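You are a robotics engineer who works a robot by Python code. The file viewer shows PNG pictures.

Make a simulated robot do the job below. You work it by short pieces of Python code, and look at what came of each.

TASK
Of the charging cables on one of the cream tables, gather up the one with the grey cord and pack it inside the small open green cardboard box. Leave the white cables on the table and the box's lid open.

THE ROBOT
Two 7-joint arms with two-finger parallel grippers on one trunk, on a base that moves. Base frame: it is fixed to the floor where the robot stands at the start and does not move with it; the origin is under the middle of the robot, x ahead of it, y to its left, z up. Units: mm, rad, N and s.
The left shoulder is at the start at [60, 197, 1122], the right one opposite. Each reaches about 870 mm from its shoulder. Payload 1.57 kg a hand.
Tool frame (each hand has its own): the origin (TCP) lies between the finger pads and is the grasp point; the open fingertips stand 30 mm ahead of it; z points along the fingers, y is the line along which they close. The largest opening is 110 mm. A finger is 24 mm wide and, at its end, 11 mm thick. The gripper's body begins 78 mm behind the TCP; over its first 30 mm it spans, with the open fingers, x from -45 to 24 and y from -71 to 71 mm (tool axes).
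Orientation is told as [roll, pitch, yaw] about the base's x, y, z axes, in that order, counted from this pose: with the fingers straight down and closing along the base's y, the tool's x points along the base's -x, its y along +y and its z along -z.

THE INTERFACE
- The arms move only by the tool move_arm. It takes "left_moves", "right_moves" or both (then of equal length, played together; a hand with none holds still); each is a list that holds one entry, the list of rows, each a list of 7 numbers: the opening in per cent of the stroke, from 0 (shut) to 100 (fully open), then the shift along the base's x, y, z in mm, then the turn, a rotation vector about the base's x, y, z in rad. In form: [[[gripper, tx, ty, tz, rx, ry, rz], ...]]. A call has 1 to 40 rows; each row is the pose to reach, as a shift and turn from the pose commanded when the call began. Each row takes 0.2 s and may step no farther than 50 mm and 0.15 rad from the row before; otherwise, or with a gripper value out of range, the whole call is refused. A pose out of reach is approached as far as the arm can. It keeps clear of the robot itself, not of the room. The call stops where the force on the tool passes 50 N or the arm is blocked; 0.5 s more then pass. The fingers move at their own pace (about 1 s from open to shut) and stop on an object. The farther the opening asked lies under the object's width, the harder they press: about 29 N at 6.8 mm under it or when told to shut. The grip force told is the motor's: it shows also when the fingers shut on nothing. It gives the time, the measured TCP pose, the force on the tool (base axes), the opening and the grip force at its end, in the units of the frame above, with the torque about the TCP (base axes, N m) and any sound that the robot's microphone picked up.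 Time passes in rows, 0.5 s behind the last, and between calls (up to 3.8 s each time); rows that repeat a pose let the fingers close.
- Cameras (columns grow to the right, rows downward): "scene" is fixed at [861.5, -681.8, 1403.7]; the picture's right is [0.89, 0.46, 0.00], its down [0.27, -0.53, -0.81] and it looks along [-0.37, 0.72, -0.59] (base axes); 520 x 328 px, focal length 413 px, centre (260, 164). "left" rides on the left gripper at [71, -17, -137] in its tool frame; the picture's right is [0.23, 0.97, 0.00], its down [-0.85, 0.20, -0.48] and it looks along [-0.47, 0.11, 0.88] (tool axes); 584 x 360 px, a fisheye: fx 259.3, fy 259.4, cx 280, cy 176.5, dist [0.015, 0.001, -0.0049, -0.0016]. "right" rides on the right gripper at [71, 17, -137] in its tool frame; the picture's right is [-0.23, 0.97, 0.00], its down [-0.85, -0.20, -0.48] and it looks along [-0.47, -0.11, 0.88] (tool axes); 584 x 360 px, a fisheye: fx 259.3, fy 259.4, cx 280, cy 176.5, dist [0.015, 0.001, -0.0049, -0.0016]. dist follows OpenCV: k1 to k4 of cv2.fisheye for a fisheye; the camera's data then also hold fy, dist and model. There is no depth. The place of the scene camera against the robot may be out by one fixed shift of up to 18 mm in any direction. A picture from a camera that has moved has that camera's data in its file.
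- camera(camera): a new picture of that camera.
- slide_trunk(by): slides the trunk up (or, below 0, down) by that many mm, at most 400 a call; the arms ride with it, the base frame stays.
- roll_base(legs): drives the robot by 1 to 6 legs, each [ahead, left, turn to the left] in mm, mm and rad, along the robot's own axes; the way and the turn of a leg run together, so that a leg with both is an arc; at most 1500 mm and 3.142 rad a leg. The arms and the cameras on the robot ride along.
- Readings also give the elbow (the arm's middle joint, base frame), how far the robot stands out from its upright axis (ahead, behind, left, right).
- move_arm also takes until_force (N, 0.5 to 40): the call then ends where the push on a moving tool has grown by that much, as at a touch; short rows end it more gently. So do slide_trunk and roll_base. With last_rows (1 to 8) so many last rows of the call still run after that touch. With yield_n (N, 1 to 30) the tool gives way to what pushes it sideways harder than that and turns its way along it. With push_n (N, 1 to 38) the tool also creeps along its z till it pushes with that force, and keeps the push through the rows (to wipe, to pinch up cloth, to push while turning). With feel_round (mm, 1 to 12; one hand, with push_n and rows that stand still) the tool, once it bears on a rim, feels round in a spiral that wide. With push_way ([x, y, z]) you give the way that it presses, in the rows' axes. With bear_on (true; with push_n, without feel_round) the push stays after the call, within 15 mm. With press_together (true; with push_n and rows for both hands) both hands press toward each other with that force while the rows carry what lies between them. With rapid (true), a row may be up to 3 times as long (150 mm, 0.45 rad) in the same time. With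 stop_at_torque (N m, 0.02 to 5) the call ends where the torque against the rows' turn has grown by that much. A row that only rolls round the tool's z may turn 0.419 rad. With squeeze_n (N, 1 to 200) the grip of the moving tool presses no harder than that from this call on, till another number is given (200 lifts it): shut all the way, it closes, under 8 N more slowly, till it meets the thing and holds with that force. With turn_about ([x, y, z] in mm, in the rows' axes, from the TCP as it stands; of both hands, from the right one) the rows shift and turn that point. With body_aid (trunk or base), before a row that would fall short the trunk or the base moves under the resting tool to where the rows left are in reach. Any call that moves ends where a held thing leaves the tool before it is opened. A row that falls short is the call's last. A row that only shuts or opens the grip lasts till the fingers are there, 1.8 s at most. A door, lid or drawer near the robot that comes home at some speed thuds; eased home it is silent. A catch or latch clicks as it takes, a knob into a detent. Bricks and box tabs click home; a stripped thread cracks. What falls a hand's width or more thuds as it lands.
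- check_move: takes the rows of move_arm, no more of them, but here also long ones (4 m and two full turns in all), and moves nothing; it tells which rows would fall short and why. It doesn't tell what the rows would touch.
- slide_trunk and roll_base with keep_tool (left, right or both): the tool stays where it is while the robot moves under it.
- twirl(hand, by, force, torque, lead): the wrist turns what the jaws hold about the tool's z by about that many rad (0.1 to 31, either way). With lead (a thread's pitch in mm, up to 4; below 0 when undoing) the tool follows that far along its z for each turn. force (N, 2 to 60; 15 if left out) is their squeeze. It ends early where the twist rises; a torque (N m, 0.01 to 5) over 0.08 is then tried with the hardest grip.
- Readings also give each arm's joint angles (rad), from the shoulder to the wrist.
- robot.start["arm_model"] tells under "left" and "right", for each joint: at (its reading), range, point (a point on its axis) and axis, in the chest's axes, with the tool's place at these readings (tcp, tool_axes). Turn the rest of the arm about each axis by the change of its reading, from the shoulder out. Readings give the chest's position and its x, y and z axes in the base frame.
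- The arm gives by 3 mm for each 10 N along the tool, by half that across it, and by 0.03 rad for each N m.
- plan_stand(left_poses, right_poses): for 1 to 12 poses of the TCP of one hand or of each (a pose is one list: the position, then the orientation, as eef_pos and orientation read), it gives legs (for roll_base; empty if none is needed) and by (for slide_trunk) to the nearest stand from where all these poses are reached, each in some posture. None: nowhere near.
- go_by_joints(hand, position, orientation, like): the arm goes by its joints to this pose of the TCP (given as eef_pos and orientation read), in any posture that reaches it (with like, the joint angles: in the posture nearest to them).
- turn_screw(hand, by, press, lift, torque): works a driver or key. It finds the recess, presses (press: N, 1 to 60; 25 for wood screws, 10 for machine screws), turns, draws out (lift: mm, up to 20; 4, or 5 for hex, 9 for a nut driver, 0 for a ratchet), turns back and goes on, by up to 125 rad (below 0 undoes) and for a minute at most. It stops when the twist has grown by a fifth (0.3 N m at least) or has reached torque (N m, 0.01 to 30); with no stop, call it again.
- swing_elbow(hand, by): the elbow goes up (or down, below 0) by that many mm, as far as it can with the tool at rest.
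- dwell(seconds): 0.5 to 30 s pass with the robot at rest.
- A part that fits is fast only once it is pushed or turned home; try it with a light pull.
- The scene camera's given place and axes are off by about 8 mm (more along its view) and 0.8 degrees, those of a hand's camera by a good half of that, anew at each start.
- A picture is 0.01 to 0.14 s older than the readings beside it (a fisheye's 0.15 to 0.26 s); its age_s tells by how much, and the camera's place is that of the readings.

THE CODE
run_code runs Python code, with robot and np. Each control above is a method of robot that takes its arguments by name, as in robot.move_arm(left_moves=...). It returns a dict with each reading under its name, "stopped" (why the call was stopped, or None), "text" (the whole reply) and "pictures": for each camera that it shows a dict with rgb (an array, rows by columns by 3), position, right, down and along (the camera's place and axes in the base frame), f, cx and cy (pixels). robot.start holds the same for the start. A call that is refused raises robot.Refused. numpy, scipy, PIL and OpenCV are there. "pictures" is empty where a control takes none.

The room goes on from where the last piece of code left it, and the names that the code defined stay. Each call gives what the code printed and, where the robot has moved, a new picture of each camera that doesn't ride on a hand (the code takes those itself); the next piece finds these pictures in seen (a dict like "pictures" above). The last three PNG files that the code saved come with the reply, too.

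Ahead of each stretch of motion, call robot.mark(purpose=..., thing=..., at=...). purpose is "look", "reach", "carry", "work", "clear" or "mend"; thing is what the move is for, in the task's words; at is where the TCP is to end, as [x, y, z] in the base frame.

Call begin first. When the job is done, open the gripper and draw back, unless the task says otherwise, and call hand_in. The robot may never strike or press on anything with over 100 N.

Request:
begin()

```text
The code runs in /workdir/runs/start0.
time_s: 0.0
left_eef_pos: [430.2, 132.6, 1104.1]
left_orientation: [-0.001, 0.003, 0.0]
left_force: [0.4, 0.6, 1.2]
left_wrist_torque: [0.01, 0.0, 0.01]
left_opening: 110.1
left_gripper_force: 0.1
left_joint angles: [-0.115, 0.122, 0.063, 1.817, -0.009, 1.203, 0.182]
left_elbow: [131.5, 187.9, 1426.2]
right_eef_pos: [370.4, -256.4, 1074.8]
right_orientation: [0.0, 0.002, -0.001]
right_force: [0.0, -0.3, -0.5]
right_wrist_torque: [0.05, -0.01, -0.03]
right_opening: 110.1
right_gripper_force: 0.1
right_joint angles: [0.169, -0.037, -0.019, 2.096, 0.0, 1.082, -0.188]
right_elbow: [84.0, -201.1, 1434.8]
trunk travel left (down, up): [-617.0, 373.0]
robot x, y, heading: [-3.9, -4.2, -0.001]
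stands out: [476.0, 314.0, 292.0, 327.0]
chest position: [2.0, -1.1, 1121.1]
chest axes: [[1.0, 0.0, -0.0015], [0.0, 1.0, 0.0004], [0.0015, -0.0004, 1.0]]
at 0 s; pictures: scene
```

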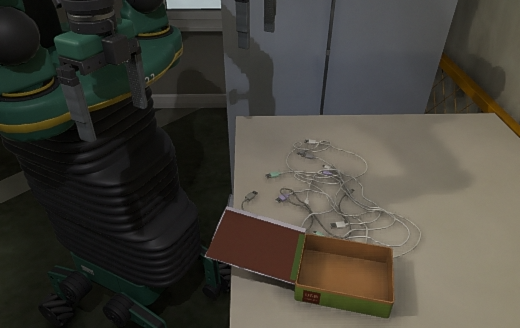

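```python
from PIL import Image
import cv2, json
print(robot.start.keys())
print(robot.start['text'][:3000])
print(robot.start['arm_model'])
P={}
for c in ['scene','left','right']:
    r=robot.camera(camera=c)
    p=r['pictures'][c]; P[c]=p
    print(c,{k:v for k,v in p.items() if k!='rgb'})
    im=Image.fromarray(p['rgb']); 
    im.resize((im.width*3 if c=='scene' else im.width*2,im.height*3 if c=='scene' else im.height*2),Image.LANCZOS).save(c+'.png')
```

```text
dict_keys(['stopped', 'text', 'time_s', 'left_eef_pos', 'left_orientation', 'left_force', 'left_wrist_torque', 'left_opening', 'left_gripper_force', 'left_joint angles', 'left_elbow', 'right_eef_pos', 'right_orientation', 'right_force', 'right_wrist_torque', 'right_opening', 'right_gripper_force', 'right_joint angles', 'right_elbow', 'trunk travel left (down, up)', 'robot x, y, heading', 'stands out', 'chest position', 'chest axes', 'pictures', 'arm_model'])
time_s: 0.0
left_eef_pos: [430.2, 132.6, 1104.1]
left_orientation: [-0.001, 0.003, 0.0]
left_force: [0.4, 0.6, 1.2]
left_wrist_torque: [0.01, 0.0, 0.01]
left_opening: 110.1
left_gripper_force: 0.1
left_joint angles: [-0.115, 0.122, 0.063, 1.817, -0.009, 1.203, 0.182]
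left_elbow: [131.5, 187.9, 1426.2]
right_eef_pos: [370.4, -256.4, 1074.8]
right_orientation: [0.0, 0.002, -0.001]
right_force: [0.0, -0.3, -0.5]
right_wrist_torque: [0.05, -0.01, -0.03]
right_opening: 110.1
right_gripper_force: 0.1
right_joint angles: [0.169, -0.037, -0.019, 2.096, 0.0, 1.082, -0.188]
right_elbow: [84.0, -201.1, 1434.8]
trunk travel left (down, up): [-617.0, 373.0]
robot x, y, heading: [-3.9, -4.2, -0.001]
stands out: [476.0, 314.0, 292.0, 327.0]
chest position: [2.0, -1.1, 1121.1]
chest axes: [[1.0, 0.0, -0.0015], [0.0, 1.0, 0.0004], [0.0015, -0.0004, 1.0]]
{'left': {'at': [-0.11502, 0.12147, 0.06336, 1.81776, -0.0082, 1.20218, 0.18099], 'range': [[-2.25147, 2.25147], [-0.31416, 2.70526], [-2.56563, 2.56563], [0.03491, 2.56563], [-2.86234, 2.86234], [-2.00713, 2.00713], [-3.00197, 3.00197]], 'point': [[58.4, 197.6, -99.0], [58.3, 197.6, 1.0], [69.4, 196.3, 93.5], [129.9, 187.1, 305.1], [233.3, 168.5, 302.8], [426.5, 133.1, 227.4], [426.7, 133.1, 157.4]], 'axis': [[-0.0015, 0.0004, 1.0], [0.1148, 0.9934, -0.0002], [-0.1188, 0.0136, -0.9928], [0.1771, 0.9842, -0.0077], [-0.9183, 0.1681, 0.3584], [0.18, 0.9837, 0.0], [-0.002, 0.0004, 1.0]], 'slides': [False, False, False, False, False, False, False], 'tcp': [427.0, 133.0, -15.6], 'tool_axes': [[-1.0, 0.0, -0.002], [0.0, 1.0, -0.0004], [0.002, -0.0004, -1.0]]}, 'right': {'at': [0.16877, -0.03648, -0.0192, 2.09631, -0.00017, 1.08141, -0.18797], 'range': [[-2.25147, 2.25147], [-0.31416, 2.70526], [-2.56563, 2.56563], [0.03491, 2.56563], [-2.86234, 2.86234], [-2.00713, 2.00713], [-3.00197, 3.00197]], 'point': [[58.4, -196.8, -98.9], [58.3, -196.8, 1.1], [54.8, -196.2, 94.2], [81.5, -201.4, 312.9], [183.7, -220.9, 297.9], [366.3, -255.5, 199.3], [366.5, -255.5, 129.3]], 'axis': [[0.0015, -0.0004, -1.0], [0.168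, 0.9858, -0.0001], [-0.0375, 0.0065, 0.9993], [0.1869, 0.9824, 0.0006], [0.868, -0.1649, -0.4684], [0.1868, 0.9824, 0.0004], [0.002, 0.0001, -1.0]], 'slides': [False, False, False, False, False, False, False], 'tcp': [366.8, -255.5, -43.7], 'tool_axes': [[-1.0, 0.0, -0.002], [0.0, 1.0, 0.0001], [0.002, 0.0001, -1.0]]}}
scene {'position': array([ 861.5, -681.8, 1403.7]), 'right': array([0.8903, 0.4553, 0.    ]), 'down': array([ 0.2687, -0.5255, -0.8072]), 'along': array([-0.3676,  0.7187, -0.5902]), 'f': 413.4, 'cx': 260.0, 'cy': 164.0, 'age_s': 0.12}
left {'position': array([ 359.2,  115.9, 1240. ]), 'right': array([-2.273e-01,  9.738e-01,  9.000e-04]), 'down': array([0.855 , 0.1991, 0.4788]), 'along': array([ 0.4661,  0.1097, -0.8779]), 'f': 259.3, 'cx': 280.0, 'cy': 176.5, 'fy': 259.4, 'dist': array([ 0.015 ,  0.001 , -0.0049, -0.0016]), 'model': 'fisheye', 'age_s': 0.226}
right {'position': array([ 298.2, -240.3, 1214.1]), 'right': array([0.2283, 0.9735, 0.001 ]), 'down': array([ 0.8553, -0.2011,  0.4775]), 'along': array([ 0.4651, -0.1081, -0.8786]), 'f': 259.3, 'cx': 280.0, 'cy': 176.5, 'fy': 259.4, 'dist': array([ 0.015 ,  0.001 , -0.0049, -0.0016]), 'model': 'fisheye', 'age_s': 0.198}
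at 0 s; pictures: scene.png, left.png, right.png
```

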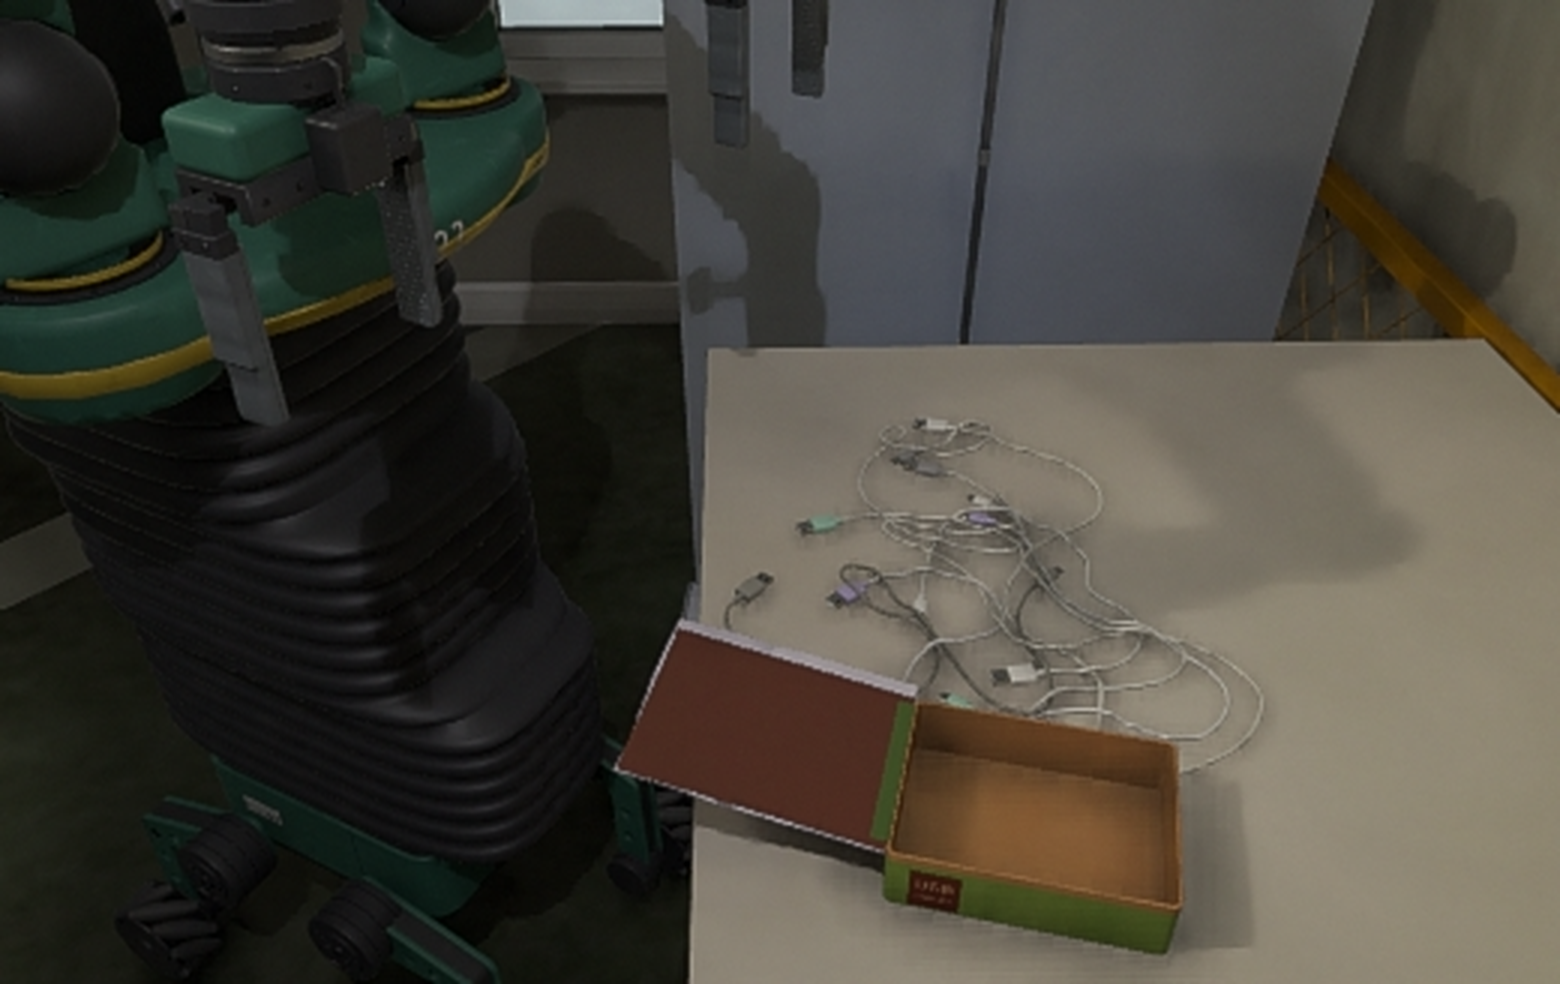

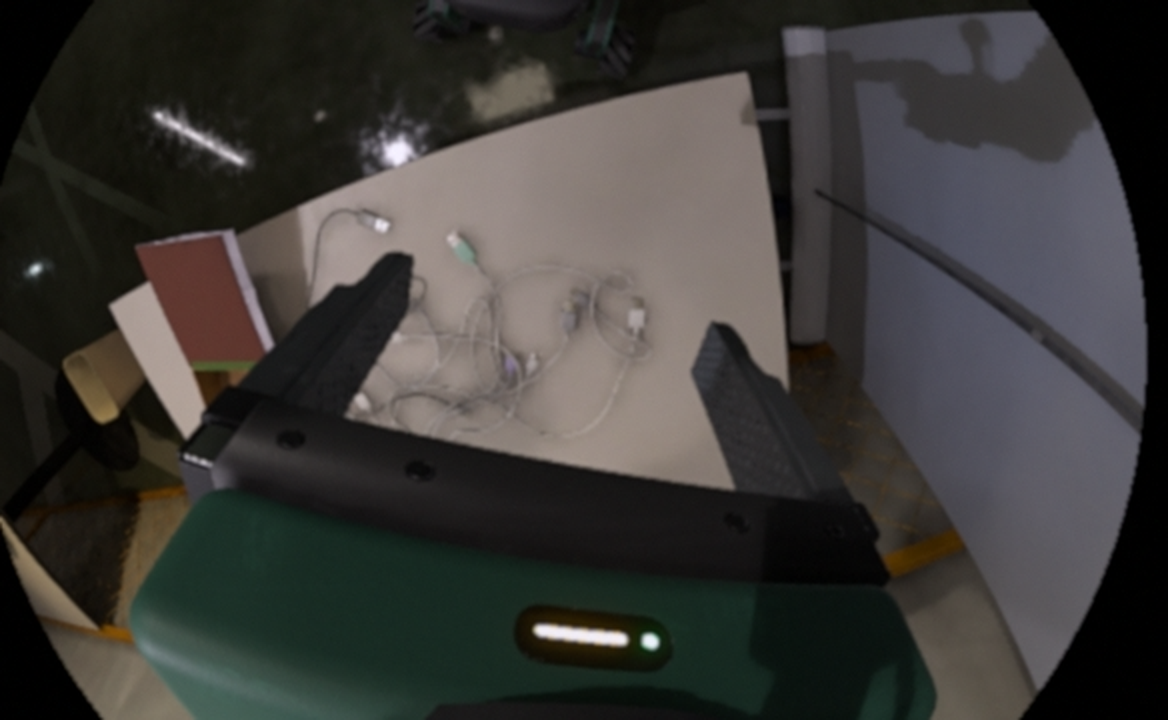

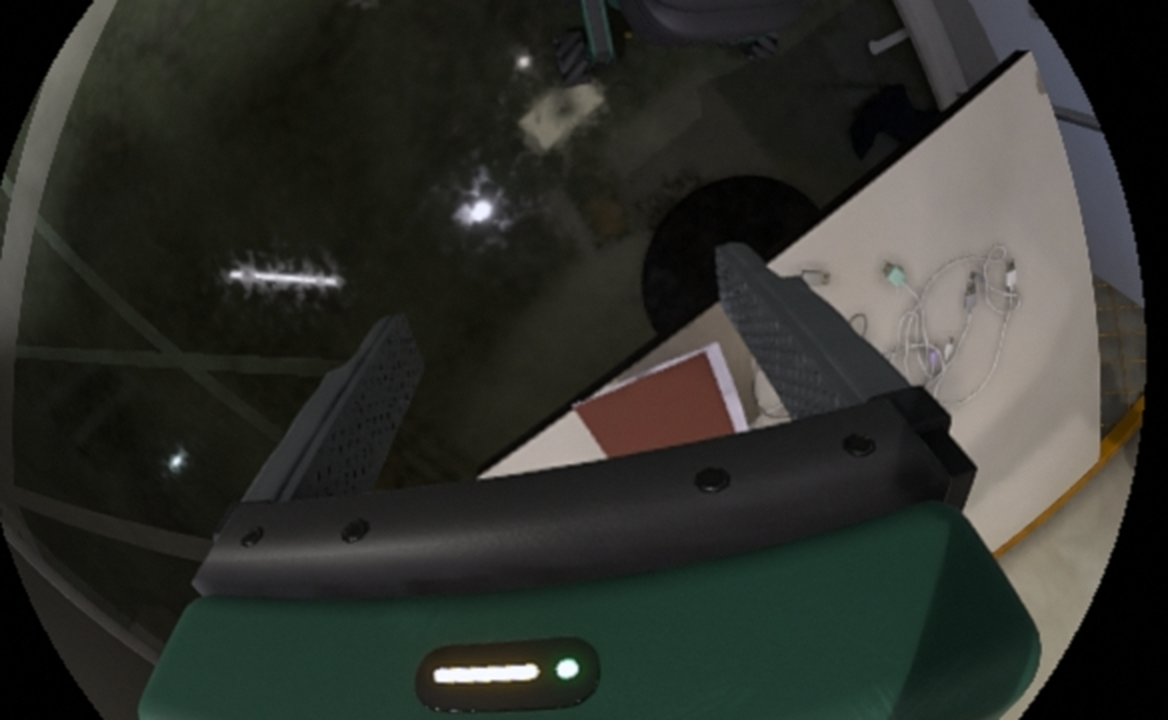

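```python
def ray(p,u,v):
    if p.get('model')=='fisheye':
        K=np.array([[p['f'],0,p['cx']],[0,p['fy'],p['cy']],[0,0,1.]])
        x=(u-p['cx'])/p['f']; y=(v-p['cy'])/p['fy']
        td=np.hypot(x,y); t=td; k=p['dist']
        for i in range(20):
            t=td/(1+k[0]*t**2+k[1]*t**4+k[2]*t**6+k[3]*t**8)
        s=np.sin(t)/max(td,1e-9)
        d=np.array([x*s,y*s,np.cos(t)])
    else:
        d=np.array([(u-p['cx'])/p['f'],(v-p['cy'])/p['f'],1.])
    w=d[0]*np.array(p['right'])+d[1]*np.array(p['down'])+d[2]*np.array(p['along'])
    return np.array(p['position'],float),w/np.linalg.norm(w)
def proj(p,X):
    X=np.asarray(X,float)-np.array(p['position'])
    x=X@np.array(p['right']);y=X@np.array(p['down']);z=X@np.array(p['along'])
    if p.get('model')=='fisheye':
        r=np.hypot(x,y);t=np.arctan2(r,z);k=p['dist']
        td=t*(1+k[0]*t**2+k[1]*t**4+k[2]*t**6+k[3]*t**8)
        s=td/np.maximum(r,1e-9)
        return np.stack([p['cx']+p['f']*x*s,p['cy']+p['fy']*y*s],-1)
    return np.stack([p['cx']+p['f']*x/z,p['cy']+p['f']*y/z],-1)
def onz(p,u,v,z):
    o,d=ray(p,u,v); return o+d*(z-o[2])/d[2]
def tri(obs):
    A=np.zeros((3,3));b=np.zeros(3);R=[]
    for p,u,v in obs:
        o,d=ray(p,u,v);M=np.eye(3)-np.outer(d,d);A+=M;b+=M@o;R.append((o,M))
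    X=np.linalg.solve(A,b)
    return X.round(1),[round(float(np.linalg.norm(M@(X-o))),1) for o,M in R]
def avg(c,n=8):
    ps=[robot.camera(camera=c)['pictures'][c] for i in range(n)]
    p=dict(ps[-1]); p['rgbf']=np.mean([q['rgb'].astype(np.float32) for q in ps],0); p['rgb']=p['rgbf'].round().astype(np.uint8)
    return p
def crop(p,box,s,name,gain=1.0):
    im=Image.fromarray(np.clip(p['rgb']*gain,0,255).astype(np.uint8)).crop(box)
    im.resize((im.width*s,im.height*s),Image.BICUBIC).save(name)
S,L,R=P['scene'],P['left'],P['right']
f3=lambda u,v:((u+.5)/3-.5,(v+.5)/3-.5)
f2=lambda u,v:((u+.5)/2-.5,(v+.5)/2-.5)
print('corner',tri([(S,*f3(708,349)),(L,*f2(747,71)),(R,*f2(1031,53))]))
print('green',tri([(S,*f3(822,524)),(L,*f2(466,254)),(R,*f2(896,277))]))
print('white',tri([(S,*f3(936,424)),(L,*f2(636,320)),(R,*f2(1011,279))]))
print('grey plug',tri([(S,*f3(752,588)),(L,*f2(372,221))]))
print('lid corner',tri([(S,*f3(682,622)),(L,*f2(233,231)),(R,*f2(716,344))]))
print('lid corner2',tri([(S,*f3(617,769)),(L,*f2(137,246)),(R,*f2(574,406))]))
S0=avg('scene',12);L0=avg('left',12);R0=avg('right',8)
crop(S0,(225,125,435,275),7,'a.png',1.3)
crop(L0,(135,90,345,230),7,'b.png',1.3)
```

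```text
corner (array([292.1, 269.2, 778.2]), [1.3, 0.8, 1.8])
green (array([521.3,  61.9, 775.3]), [1.9, 1.2, 0.8])
white (array([550.8, 237.9, 780.9]), [0.8, 1.3, 1.2])
grey plug (array([506.7, -34.4, 772.5]), [1.6, 1.6])
lid corner (array([ 518.1, -154.3,  835.9]), [2.1, 2.8, 2.8])
lid corner2 (array([ 550.4, -284. ,  836.4]), [2.2, 3.7, 3.4])
at 0 s; pictures: a.png, b.png
```

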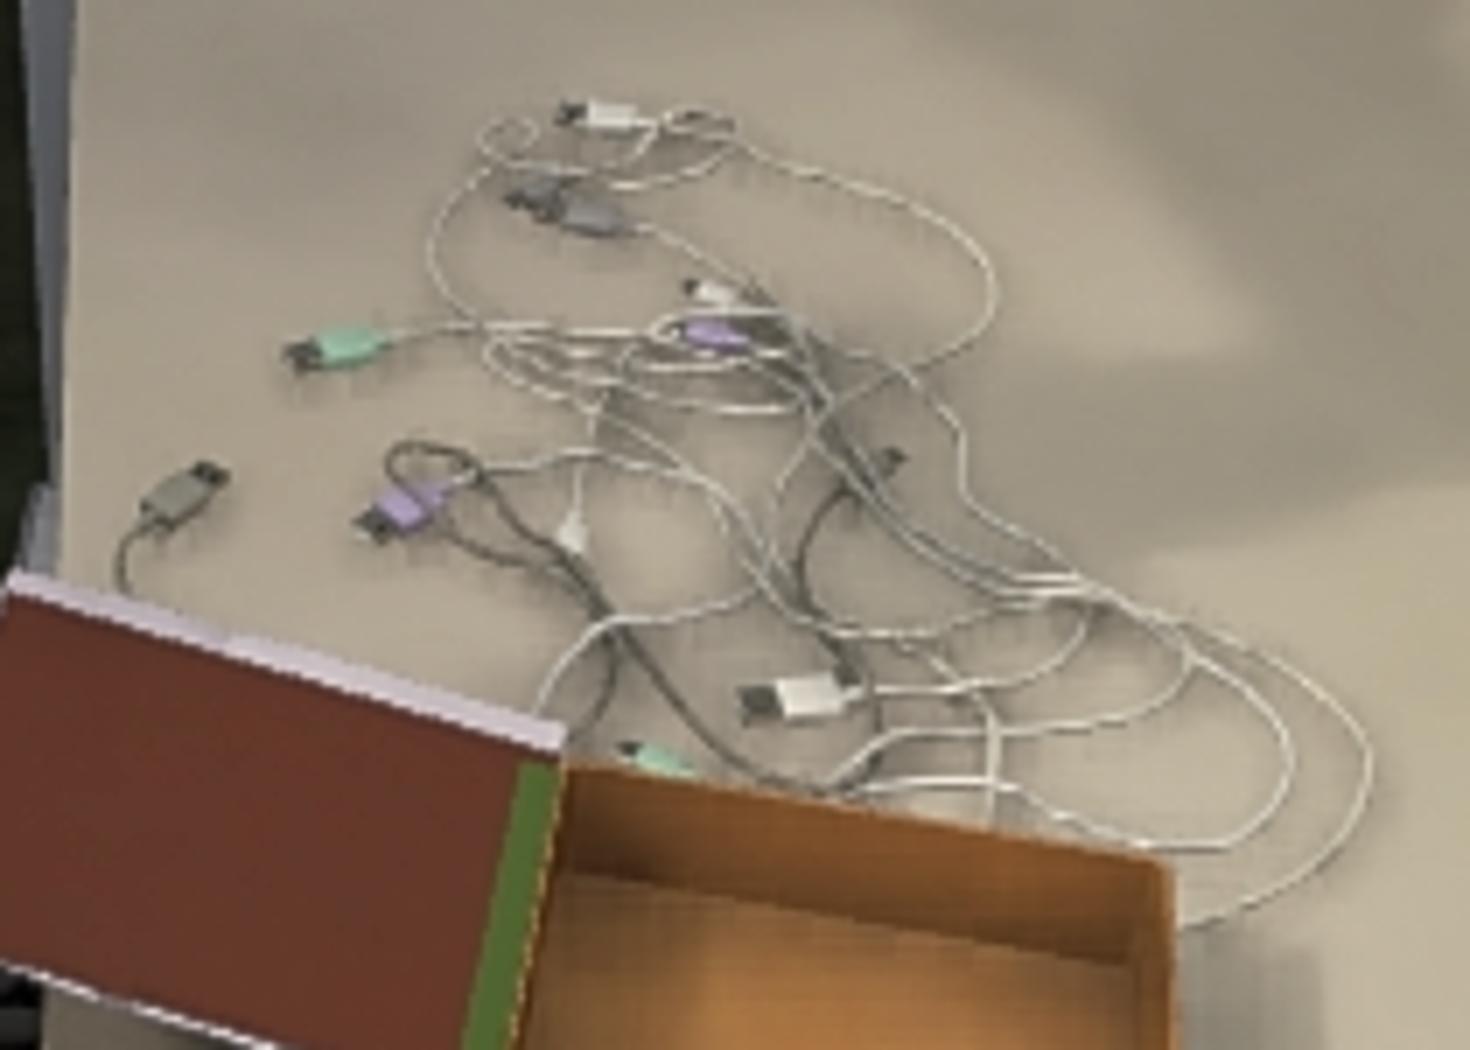

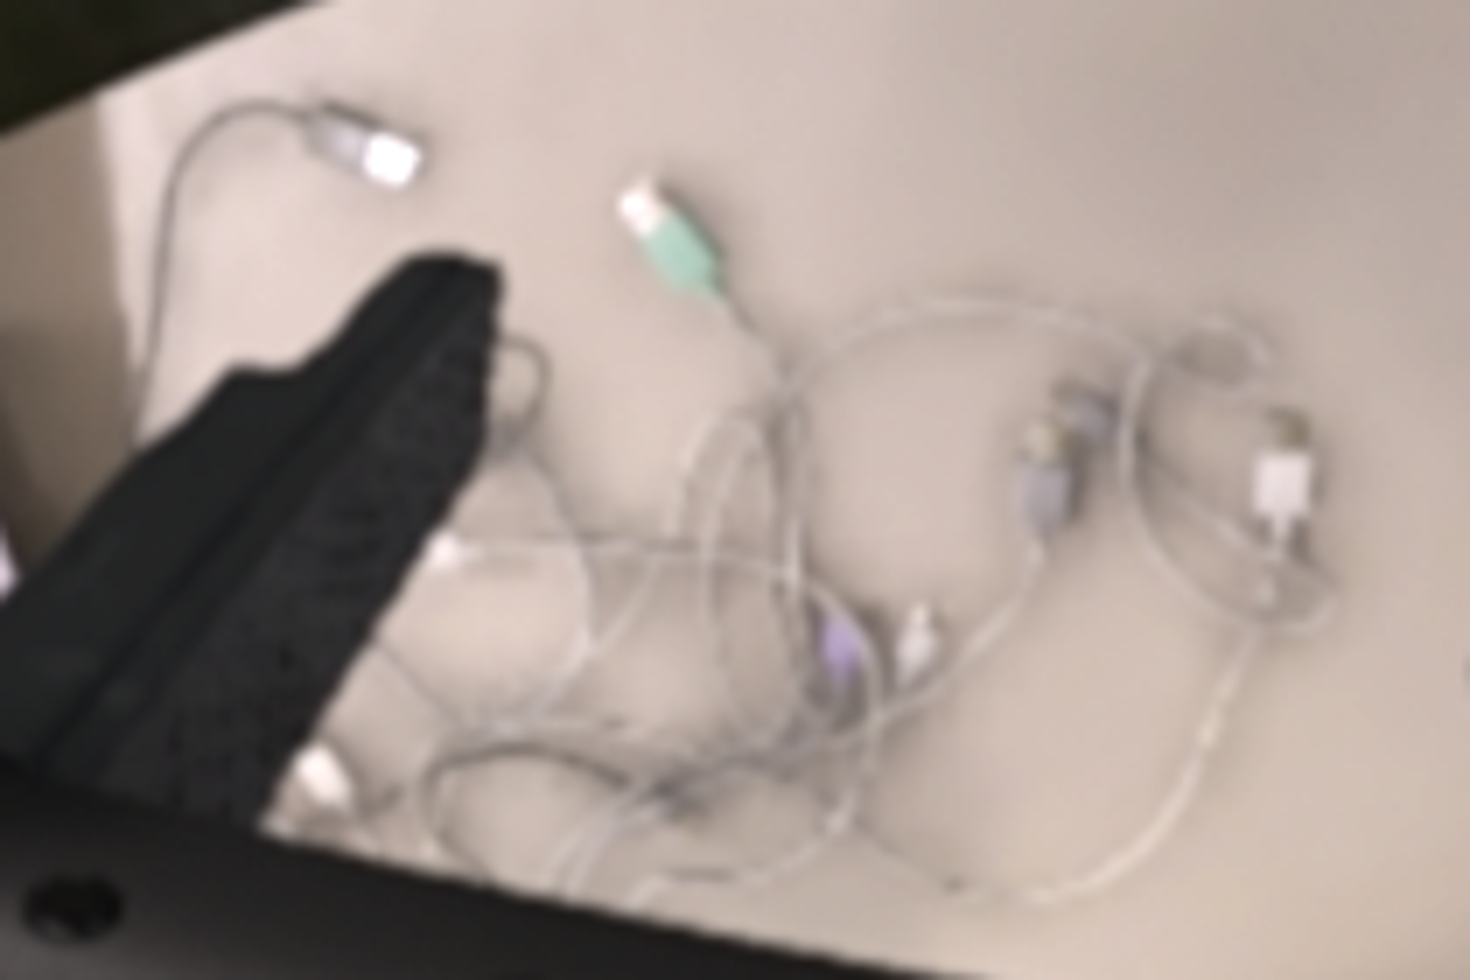

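```python
from PIL import ImageDraw
def ortho(p,z,x0,x1,y0,y1,s,name=None,gain=1.3,grid=50):
    # picture: up = +x, left = +y
    xs=np.arange(x1,x0,-1/s);ys=np.arange(y1,y0,-1/s)
    X,Y=np.meshgrid(xs,ys,indexing='ij')
    uv=proj(p,np.stack([X,Y,np.full_like(X,z)],-1)).astype(np.float32)
    src=p.get('rgbf',p['rgb']).astype(np.float32)
    im=cv2.remap(src,uv[...,0],uv[...,1],cv2.INTER_CUBIC)
    im=Image.fromarray(np.clip(im*gain,0,255).astype(np.uint8));d=ImageDraw.Draw(im)
    for x in range(int(np.ceil(x0/grid)*grid),int(x1),grid):
        d.text((2,(x1-x)*s-5),str(x),fill=(255,255,0))
        for y in range(int(np.ceil(y0/grid)*grid),int(y1),grid):
            u,v=(y1-y)*s,(x1-x)*s
            d.line([u-3,v,u+3,v],fill=(255,0,0));d.line([u,v-3,u,v+3],fill=(255,0,0))
    for y in range(int(np.ceil(y0/grid)*grid),int(y1),grid):
        d.text(((y1-y)*s-8,2),str(y),fill=(255,255,0))
    if name: im.save(name)
    return im
ortho(S0,773,400,920,-340,300,2,'a.png')
ortho(L0,773,400,920,-340,300,2,'b.png')
ortho(R0,773,400,920,-340,300,2,'c.png')
for z in (815,825,835):
  print(z,[onz(S,*f3(u,v),z).round(0) for u,v in [(918,701),(1177,744),(1181,906),(890,850)]])
print([onz(S,*f3(u,v),770).round(0) for u,v in [(1170,952),(886,899)]])
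print([onz(S,*f3(u,v),772).round(0) for u,v in [(1160,787),(917,749)]])
print('table',[onz(S,*f3(u,v),772).round(0) for u,v in [(708,349),(691,980),(1484,340),(1557,412)]])
```

```text
815 [array([ 680., -129.,  815.]), array([839., -90., 815.]), array([ 868., -209.,  815.]), array([ 710., -247.,  815.])]
825 [array([ 683., -139.,  825.]), array([ 839., -100.,  825.]), array([ 868., -217.,  825.]), array([ 712., -254.,  825.])]
835 [array([ 686., -148.,  835.]), array([ 840., -110.,  835.]), array([ 867., -225.,  835.]), array([ 715., -262.,  835.])]
[array([ 869., -206.,  770.]), array([ 710., -248.,  770.])]
[array([836., -89., 772.]), array([ 682., -131.,  772.])]
table [array([287., 276., 772.]), array([ 634., -348.,  772.]), array([995., 659., 772.]), array([1064.,  538.,  772.])]
at 0 s; pictures: a.png, b.png, c.png
```

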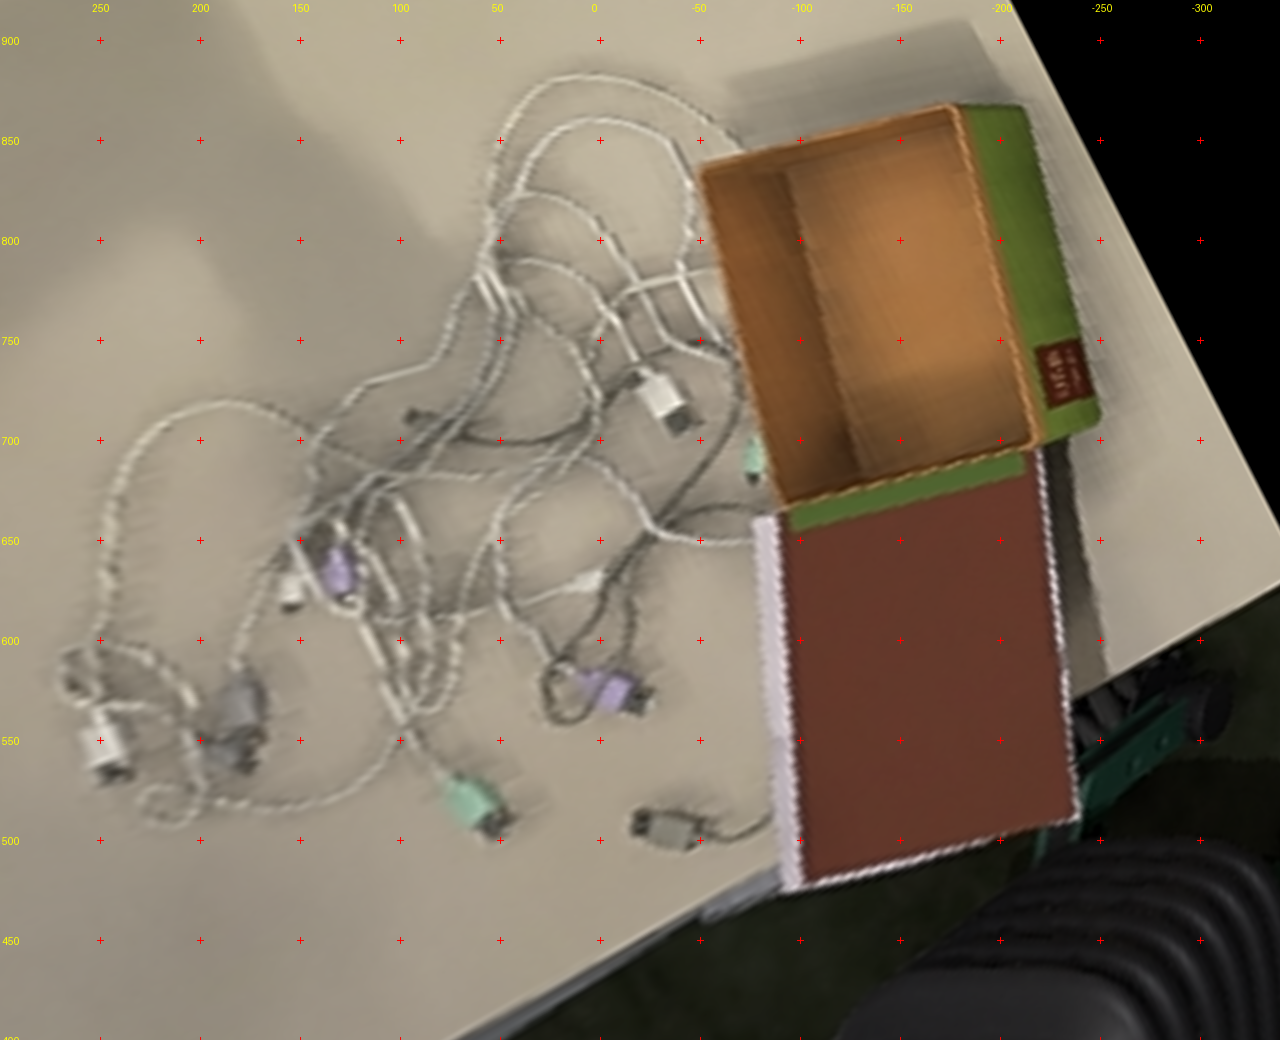

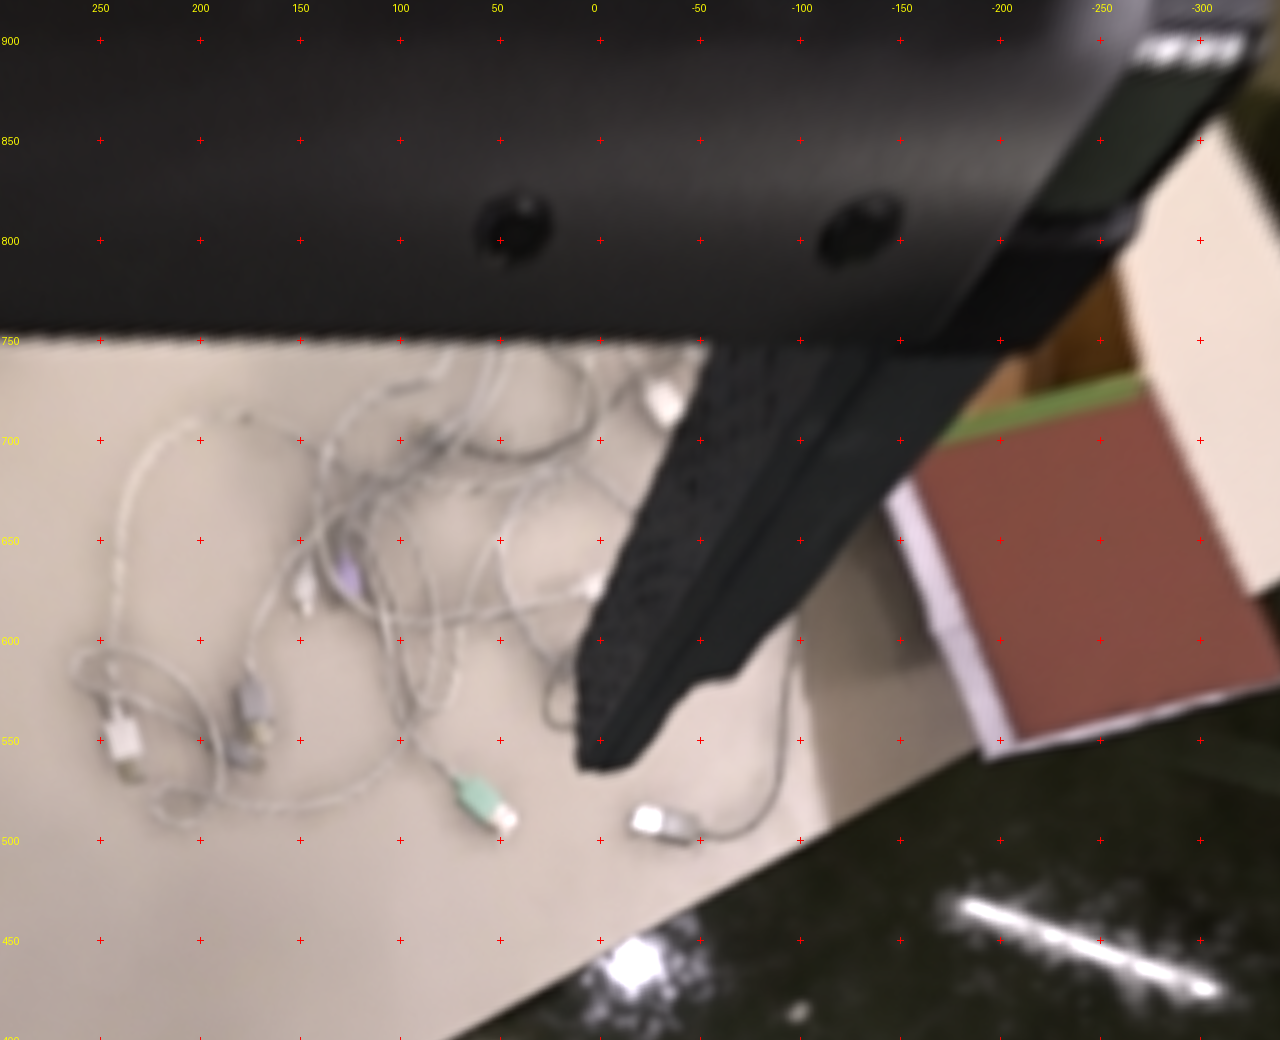

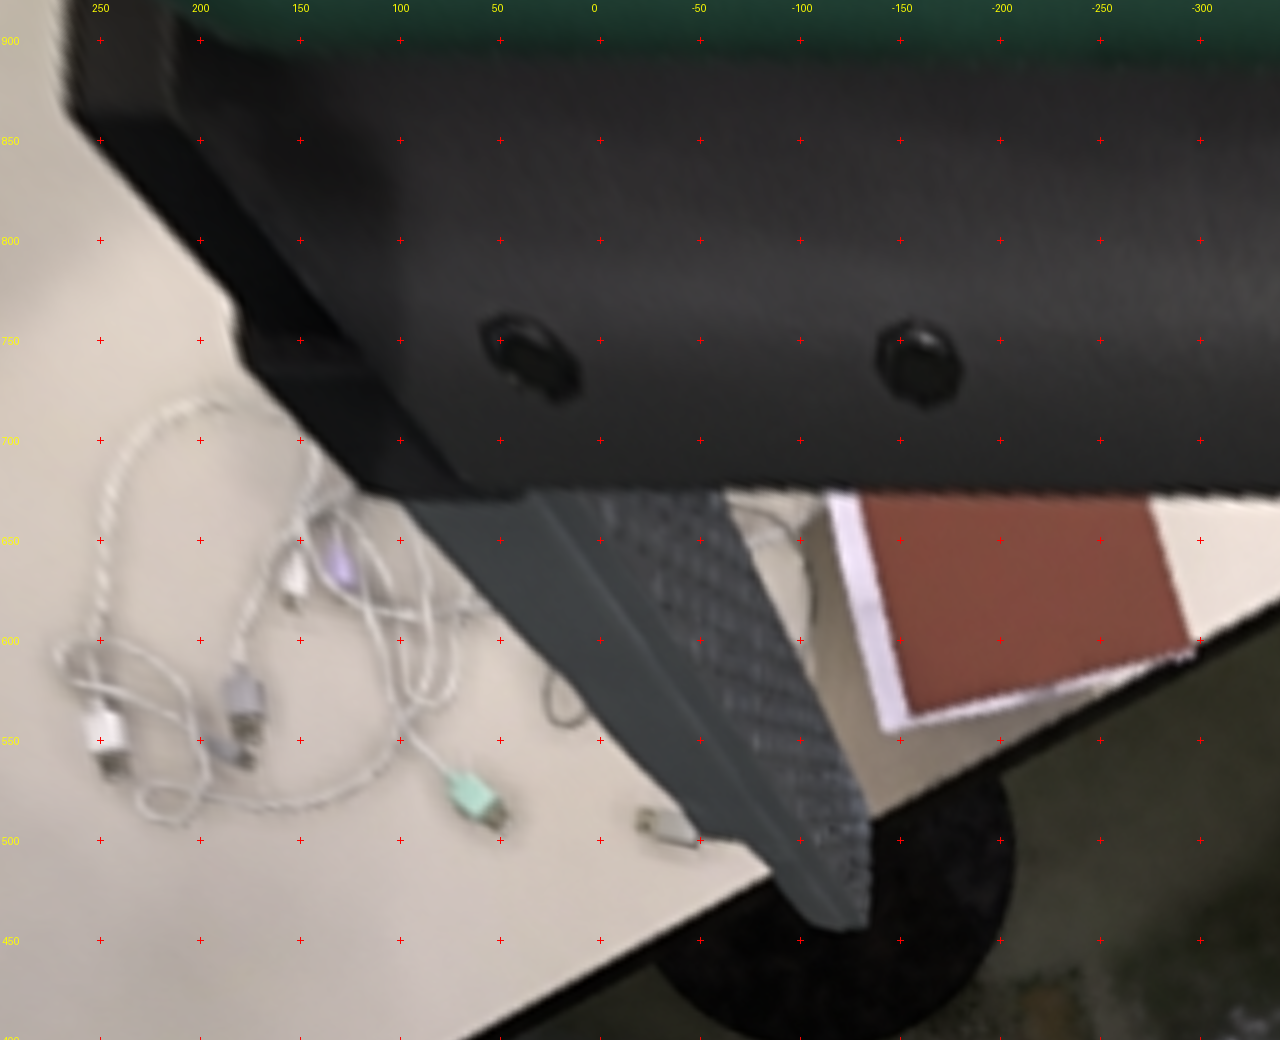

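```python
ortho(R0,10,-500,1100,-1300,700,0.6,'a.png',gain=3,grid=200)
ortho(S0,10,-1500,700,-900,1300,0.5,'b.png',gain=3,grid=200)
poses=[[507,-34,800,0,0,1.36],[774,-169,820,0,0,0.3],[820,-169,850,0,0,0.3],[690,-40,1300,0,-0.8,0.6],[774,-169,1650,0,-1.57,0.3]]
print(robot.plan_stand(right_poses=poses)['text'])
print(robot.plan_stand(right_poses=poses[:3])['text'])
```

```text
legs: [[225.0, 0.0, 0.0], [0.0, 0.0, 0.262]]
by: 100.0
legs: [[225.0, -75.0, 0.0], [0.0, 0.0, 0.262]]
by: -100.0
at 0 s; pictures: scene, a.png, b.png
```

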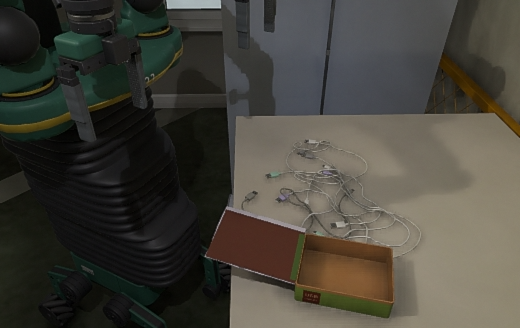

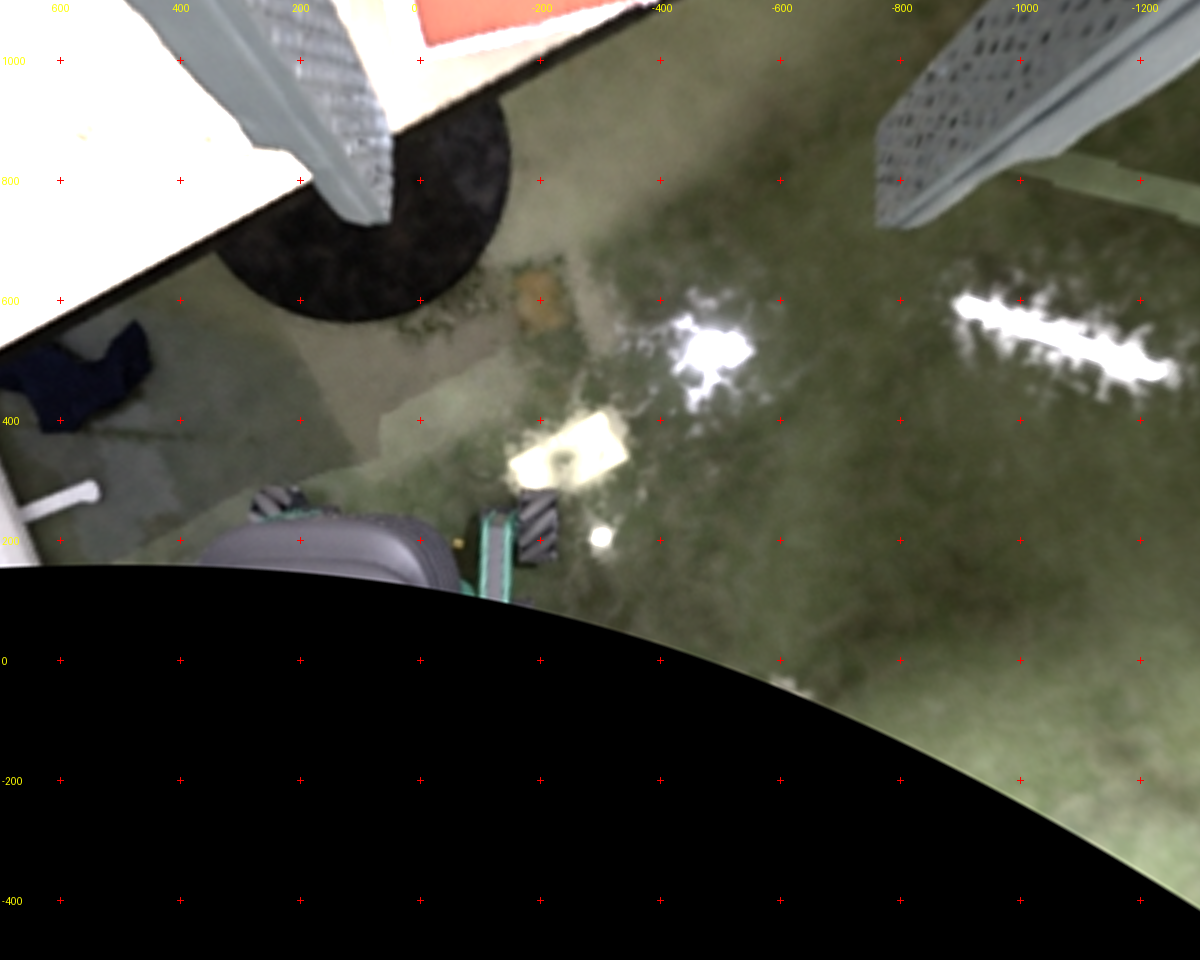

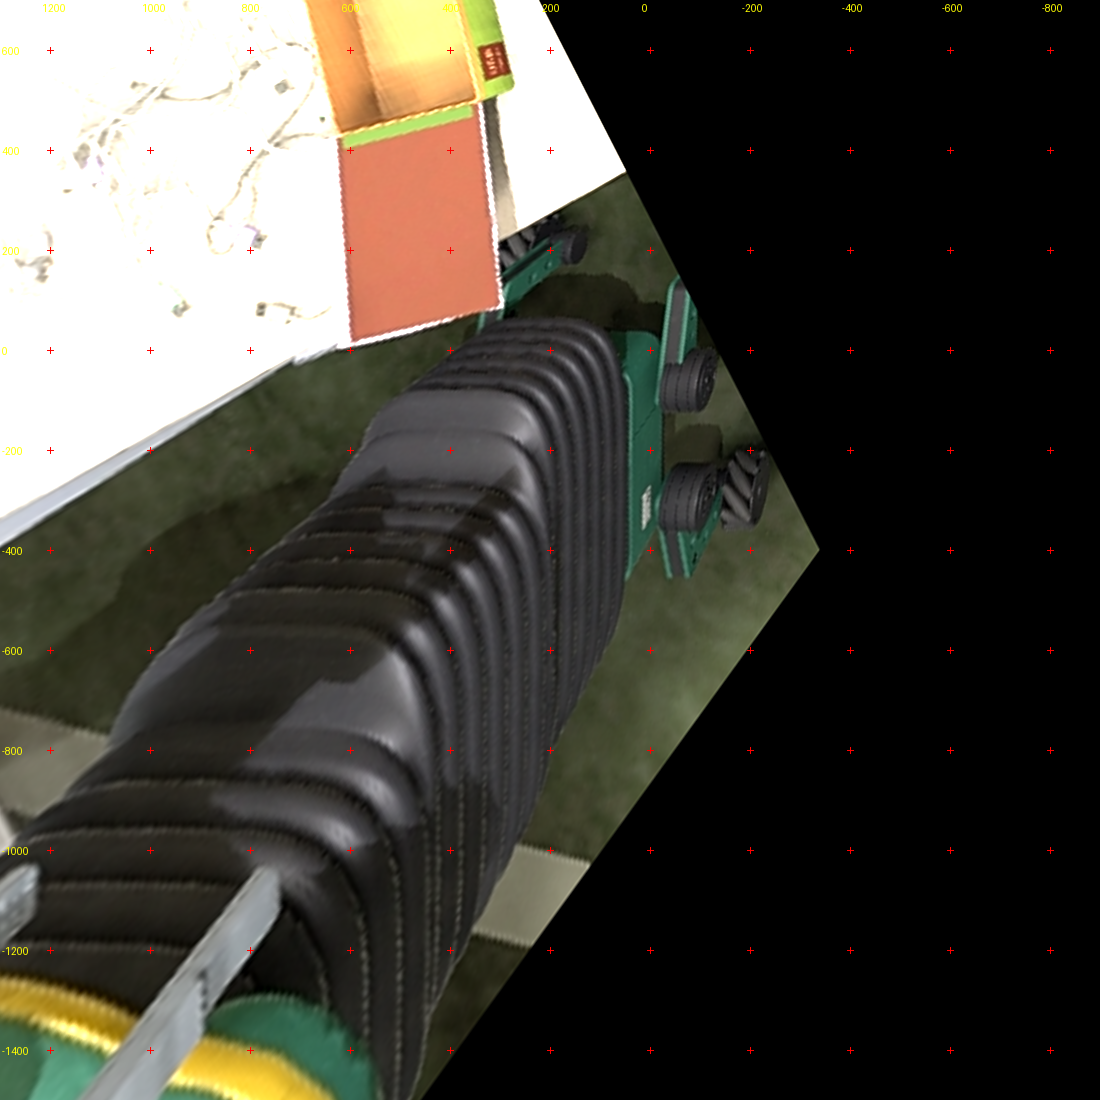

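```python
robot.mark(purpose="reach",thing="charging cable with the grey cord",at=[610,-215,1075])
r=robot.roll_base(legs=[[151,-143,0.38]])
print(r['text'])
L1=avg('left',8);R1=avg('right',8)
crop(L1,(0,0,584,360),2,'a.png',1.2);crop(R1,(0,0,584,360),2,'b.png',1.2)
ortho(L1,773,400,920,-340,300,2,'c.png')
```

```text
time_s: 1.5
left_eef_pos: [529.6, 173.9, 1103.7]
left_orientation: [0.003, 0.003, 0.387]
left_force: [-0.2, 0.3, 0.0]
left_wrist_torque: [0.01, 0.02, -0.03]
left_opening: 110.1
left_gripper_force: 0.1
left_joint angles: [-0.11, 0.115, 0.059, 1.824, -0.005, 1.201, 0.171]
left_elbow: [226.9, 114.1, 1424.7]
right_eef_pos: [619.9, -208.6, 1073.8]
right_orientation: [0.004, 0.007, 0.389]
right_force: [0.6, 0.0, -0.9]
right_wrist_torque: [0.03, 0.06, -0.03]
right_opening: 110.1
right_gripper_force: 0.0
right_joint angles: [0.164, -0.042, -0.014, 2.098, -0.003, 1.086, -0.176]
right_elbow: [328.3, -264.3, 1434.7]
trunk travel left (down, up): [-617.0, 373.0]
robot x, y, heading: [179.5, -115.5, 0.386]
stands out: [478.0, 313.0, 299.0, 331.0]
chest position: [184.0, -114.1, 1121.1]
chest axes: [[0.9258, 0.378, -0.0047], [-0.378, 0.9258, 0.0059], [0.0066, -0.0037, 1.0]]
at 1 s; pictures: scene, a.png, b.png, c.png
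```

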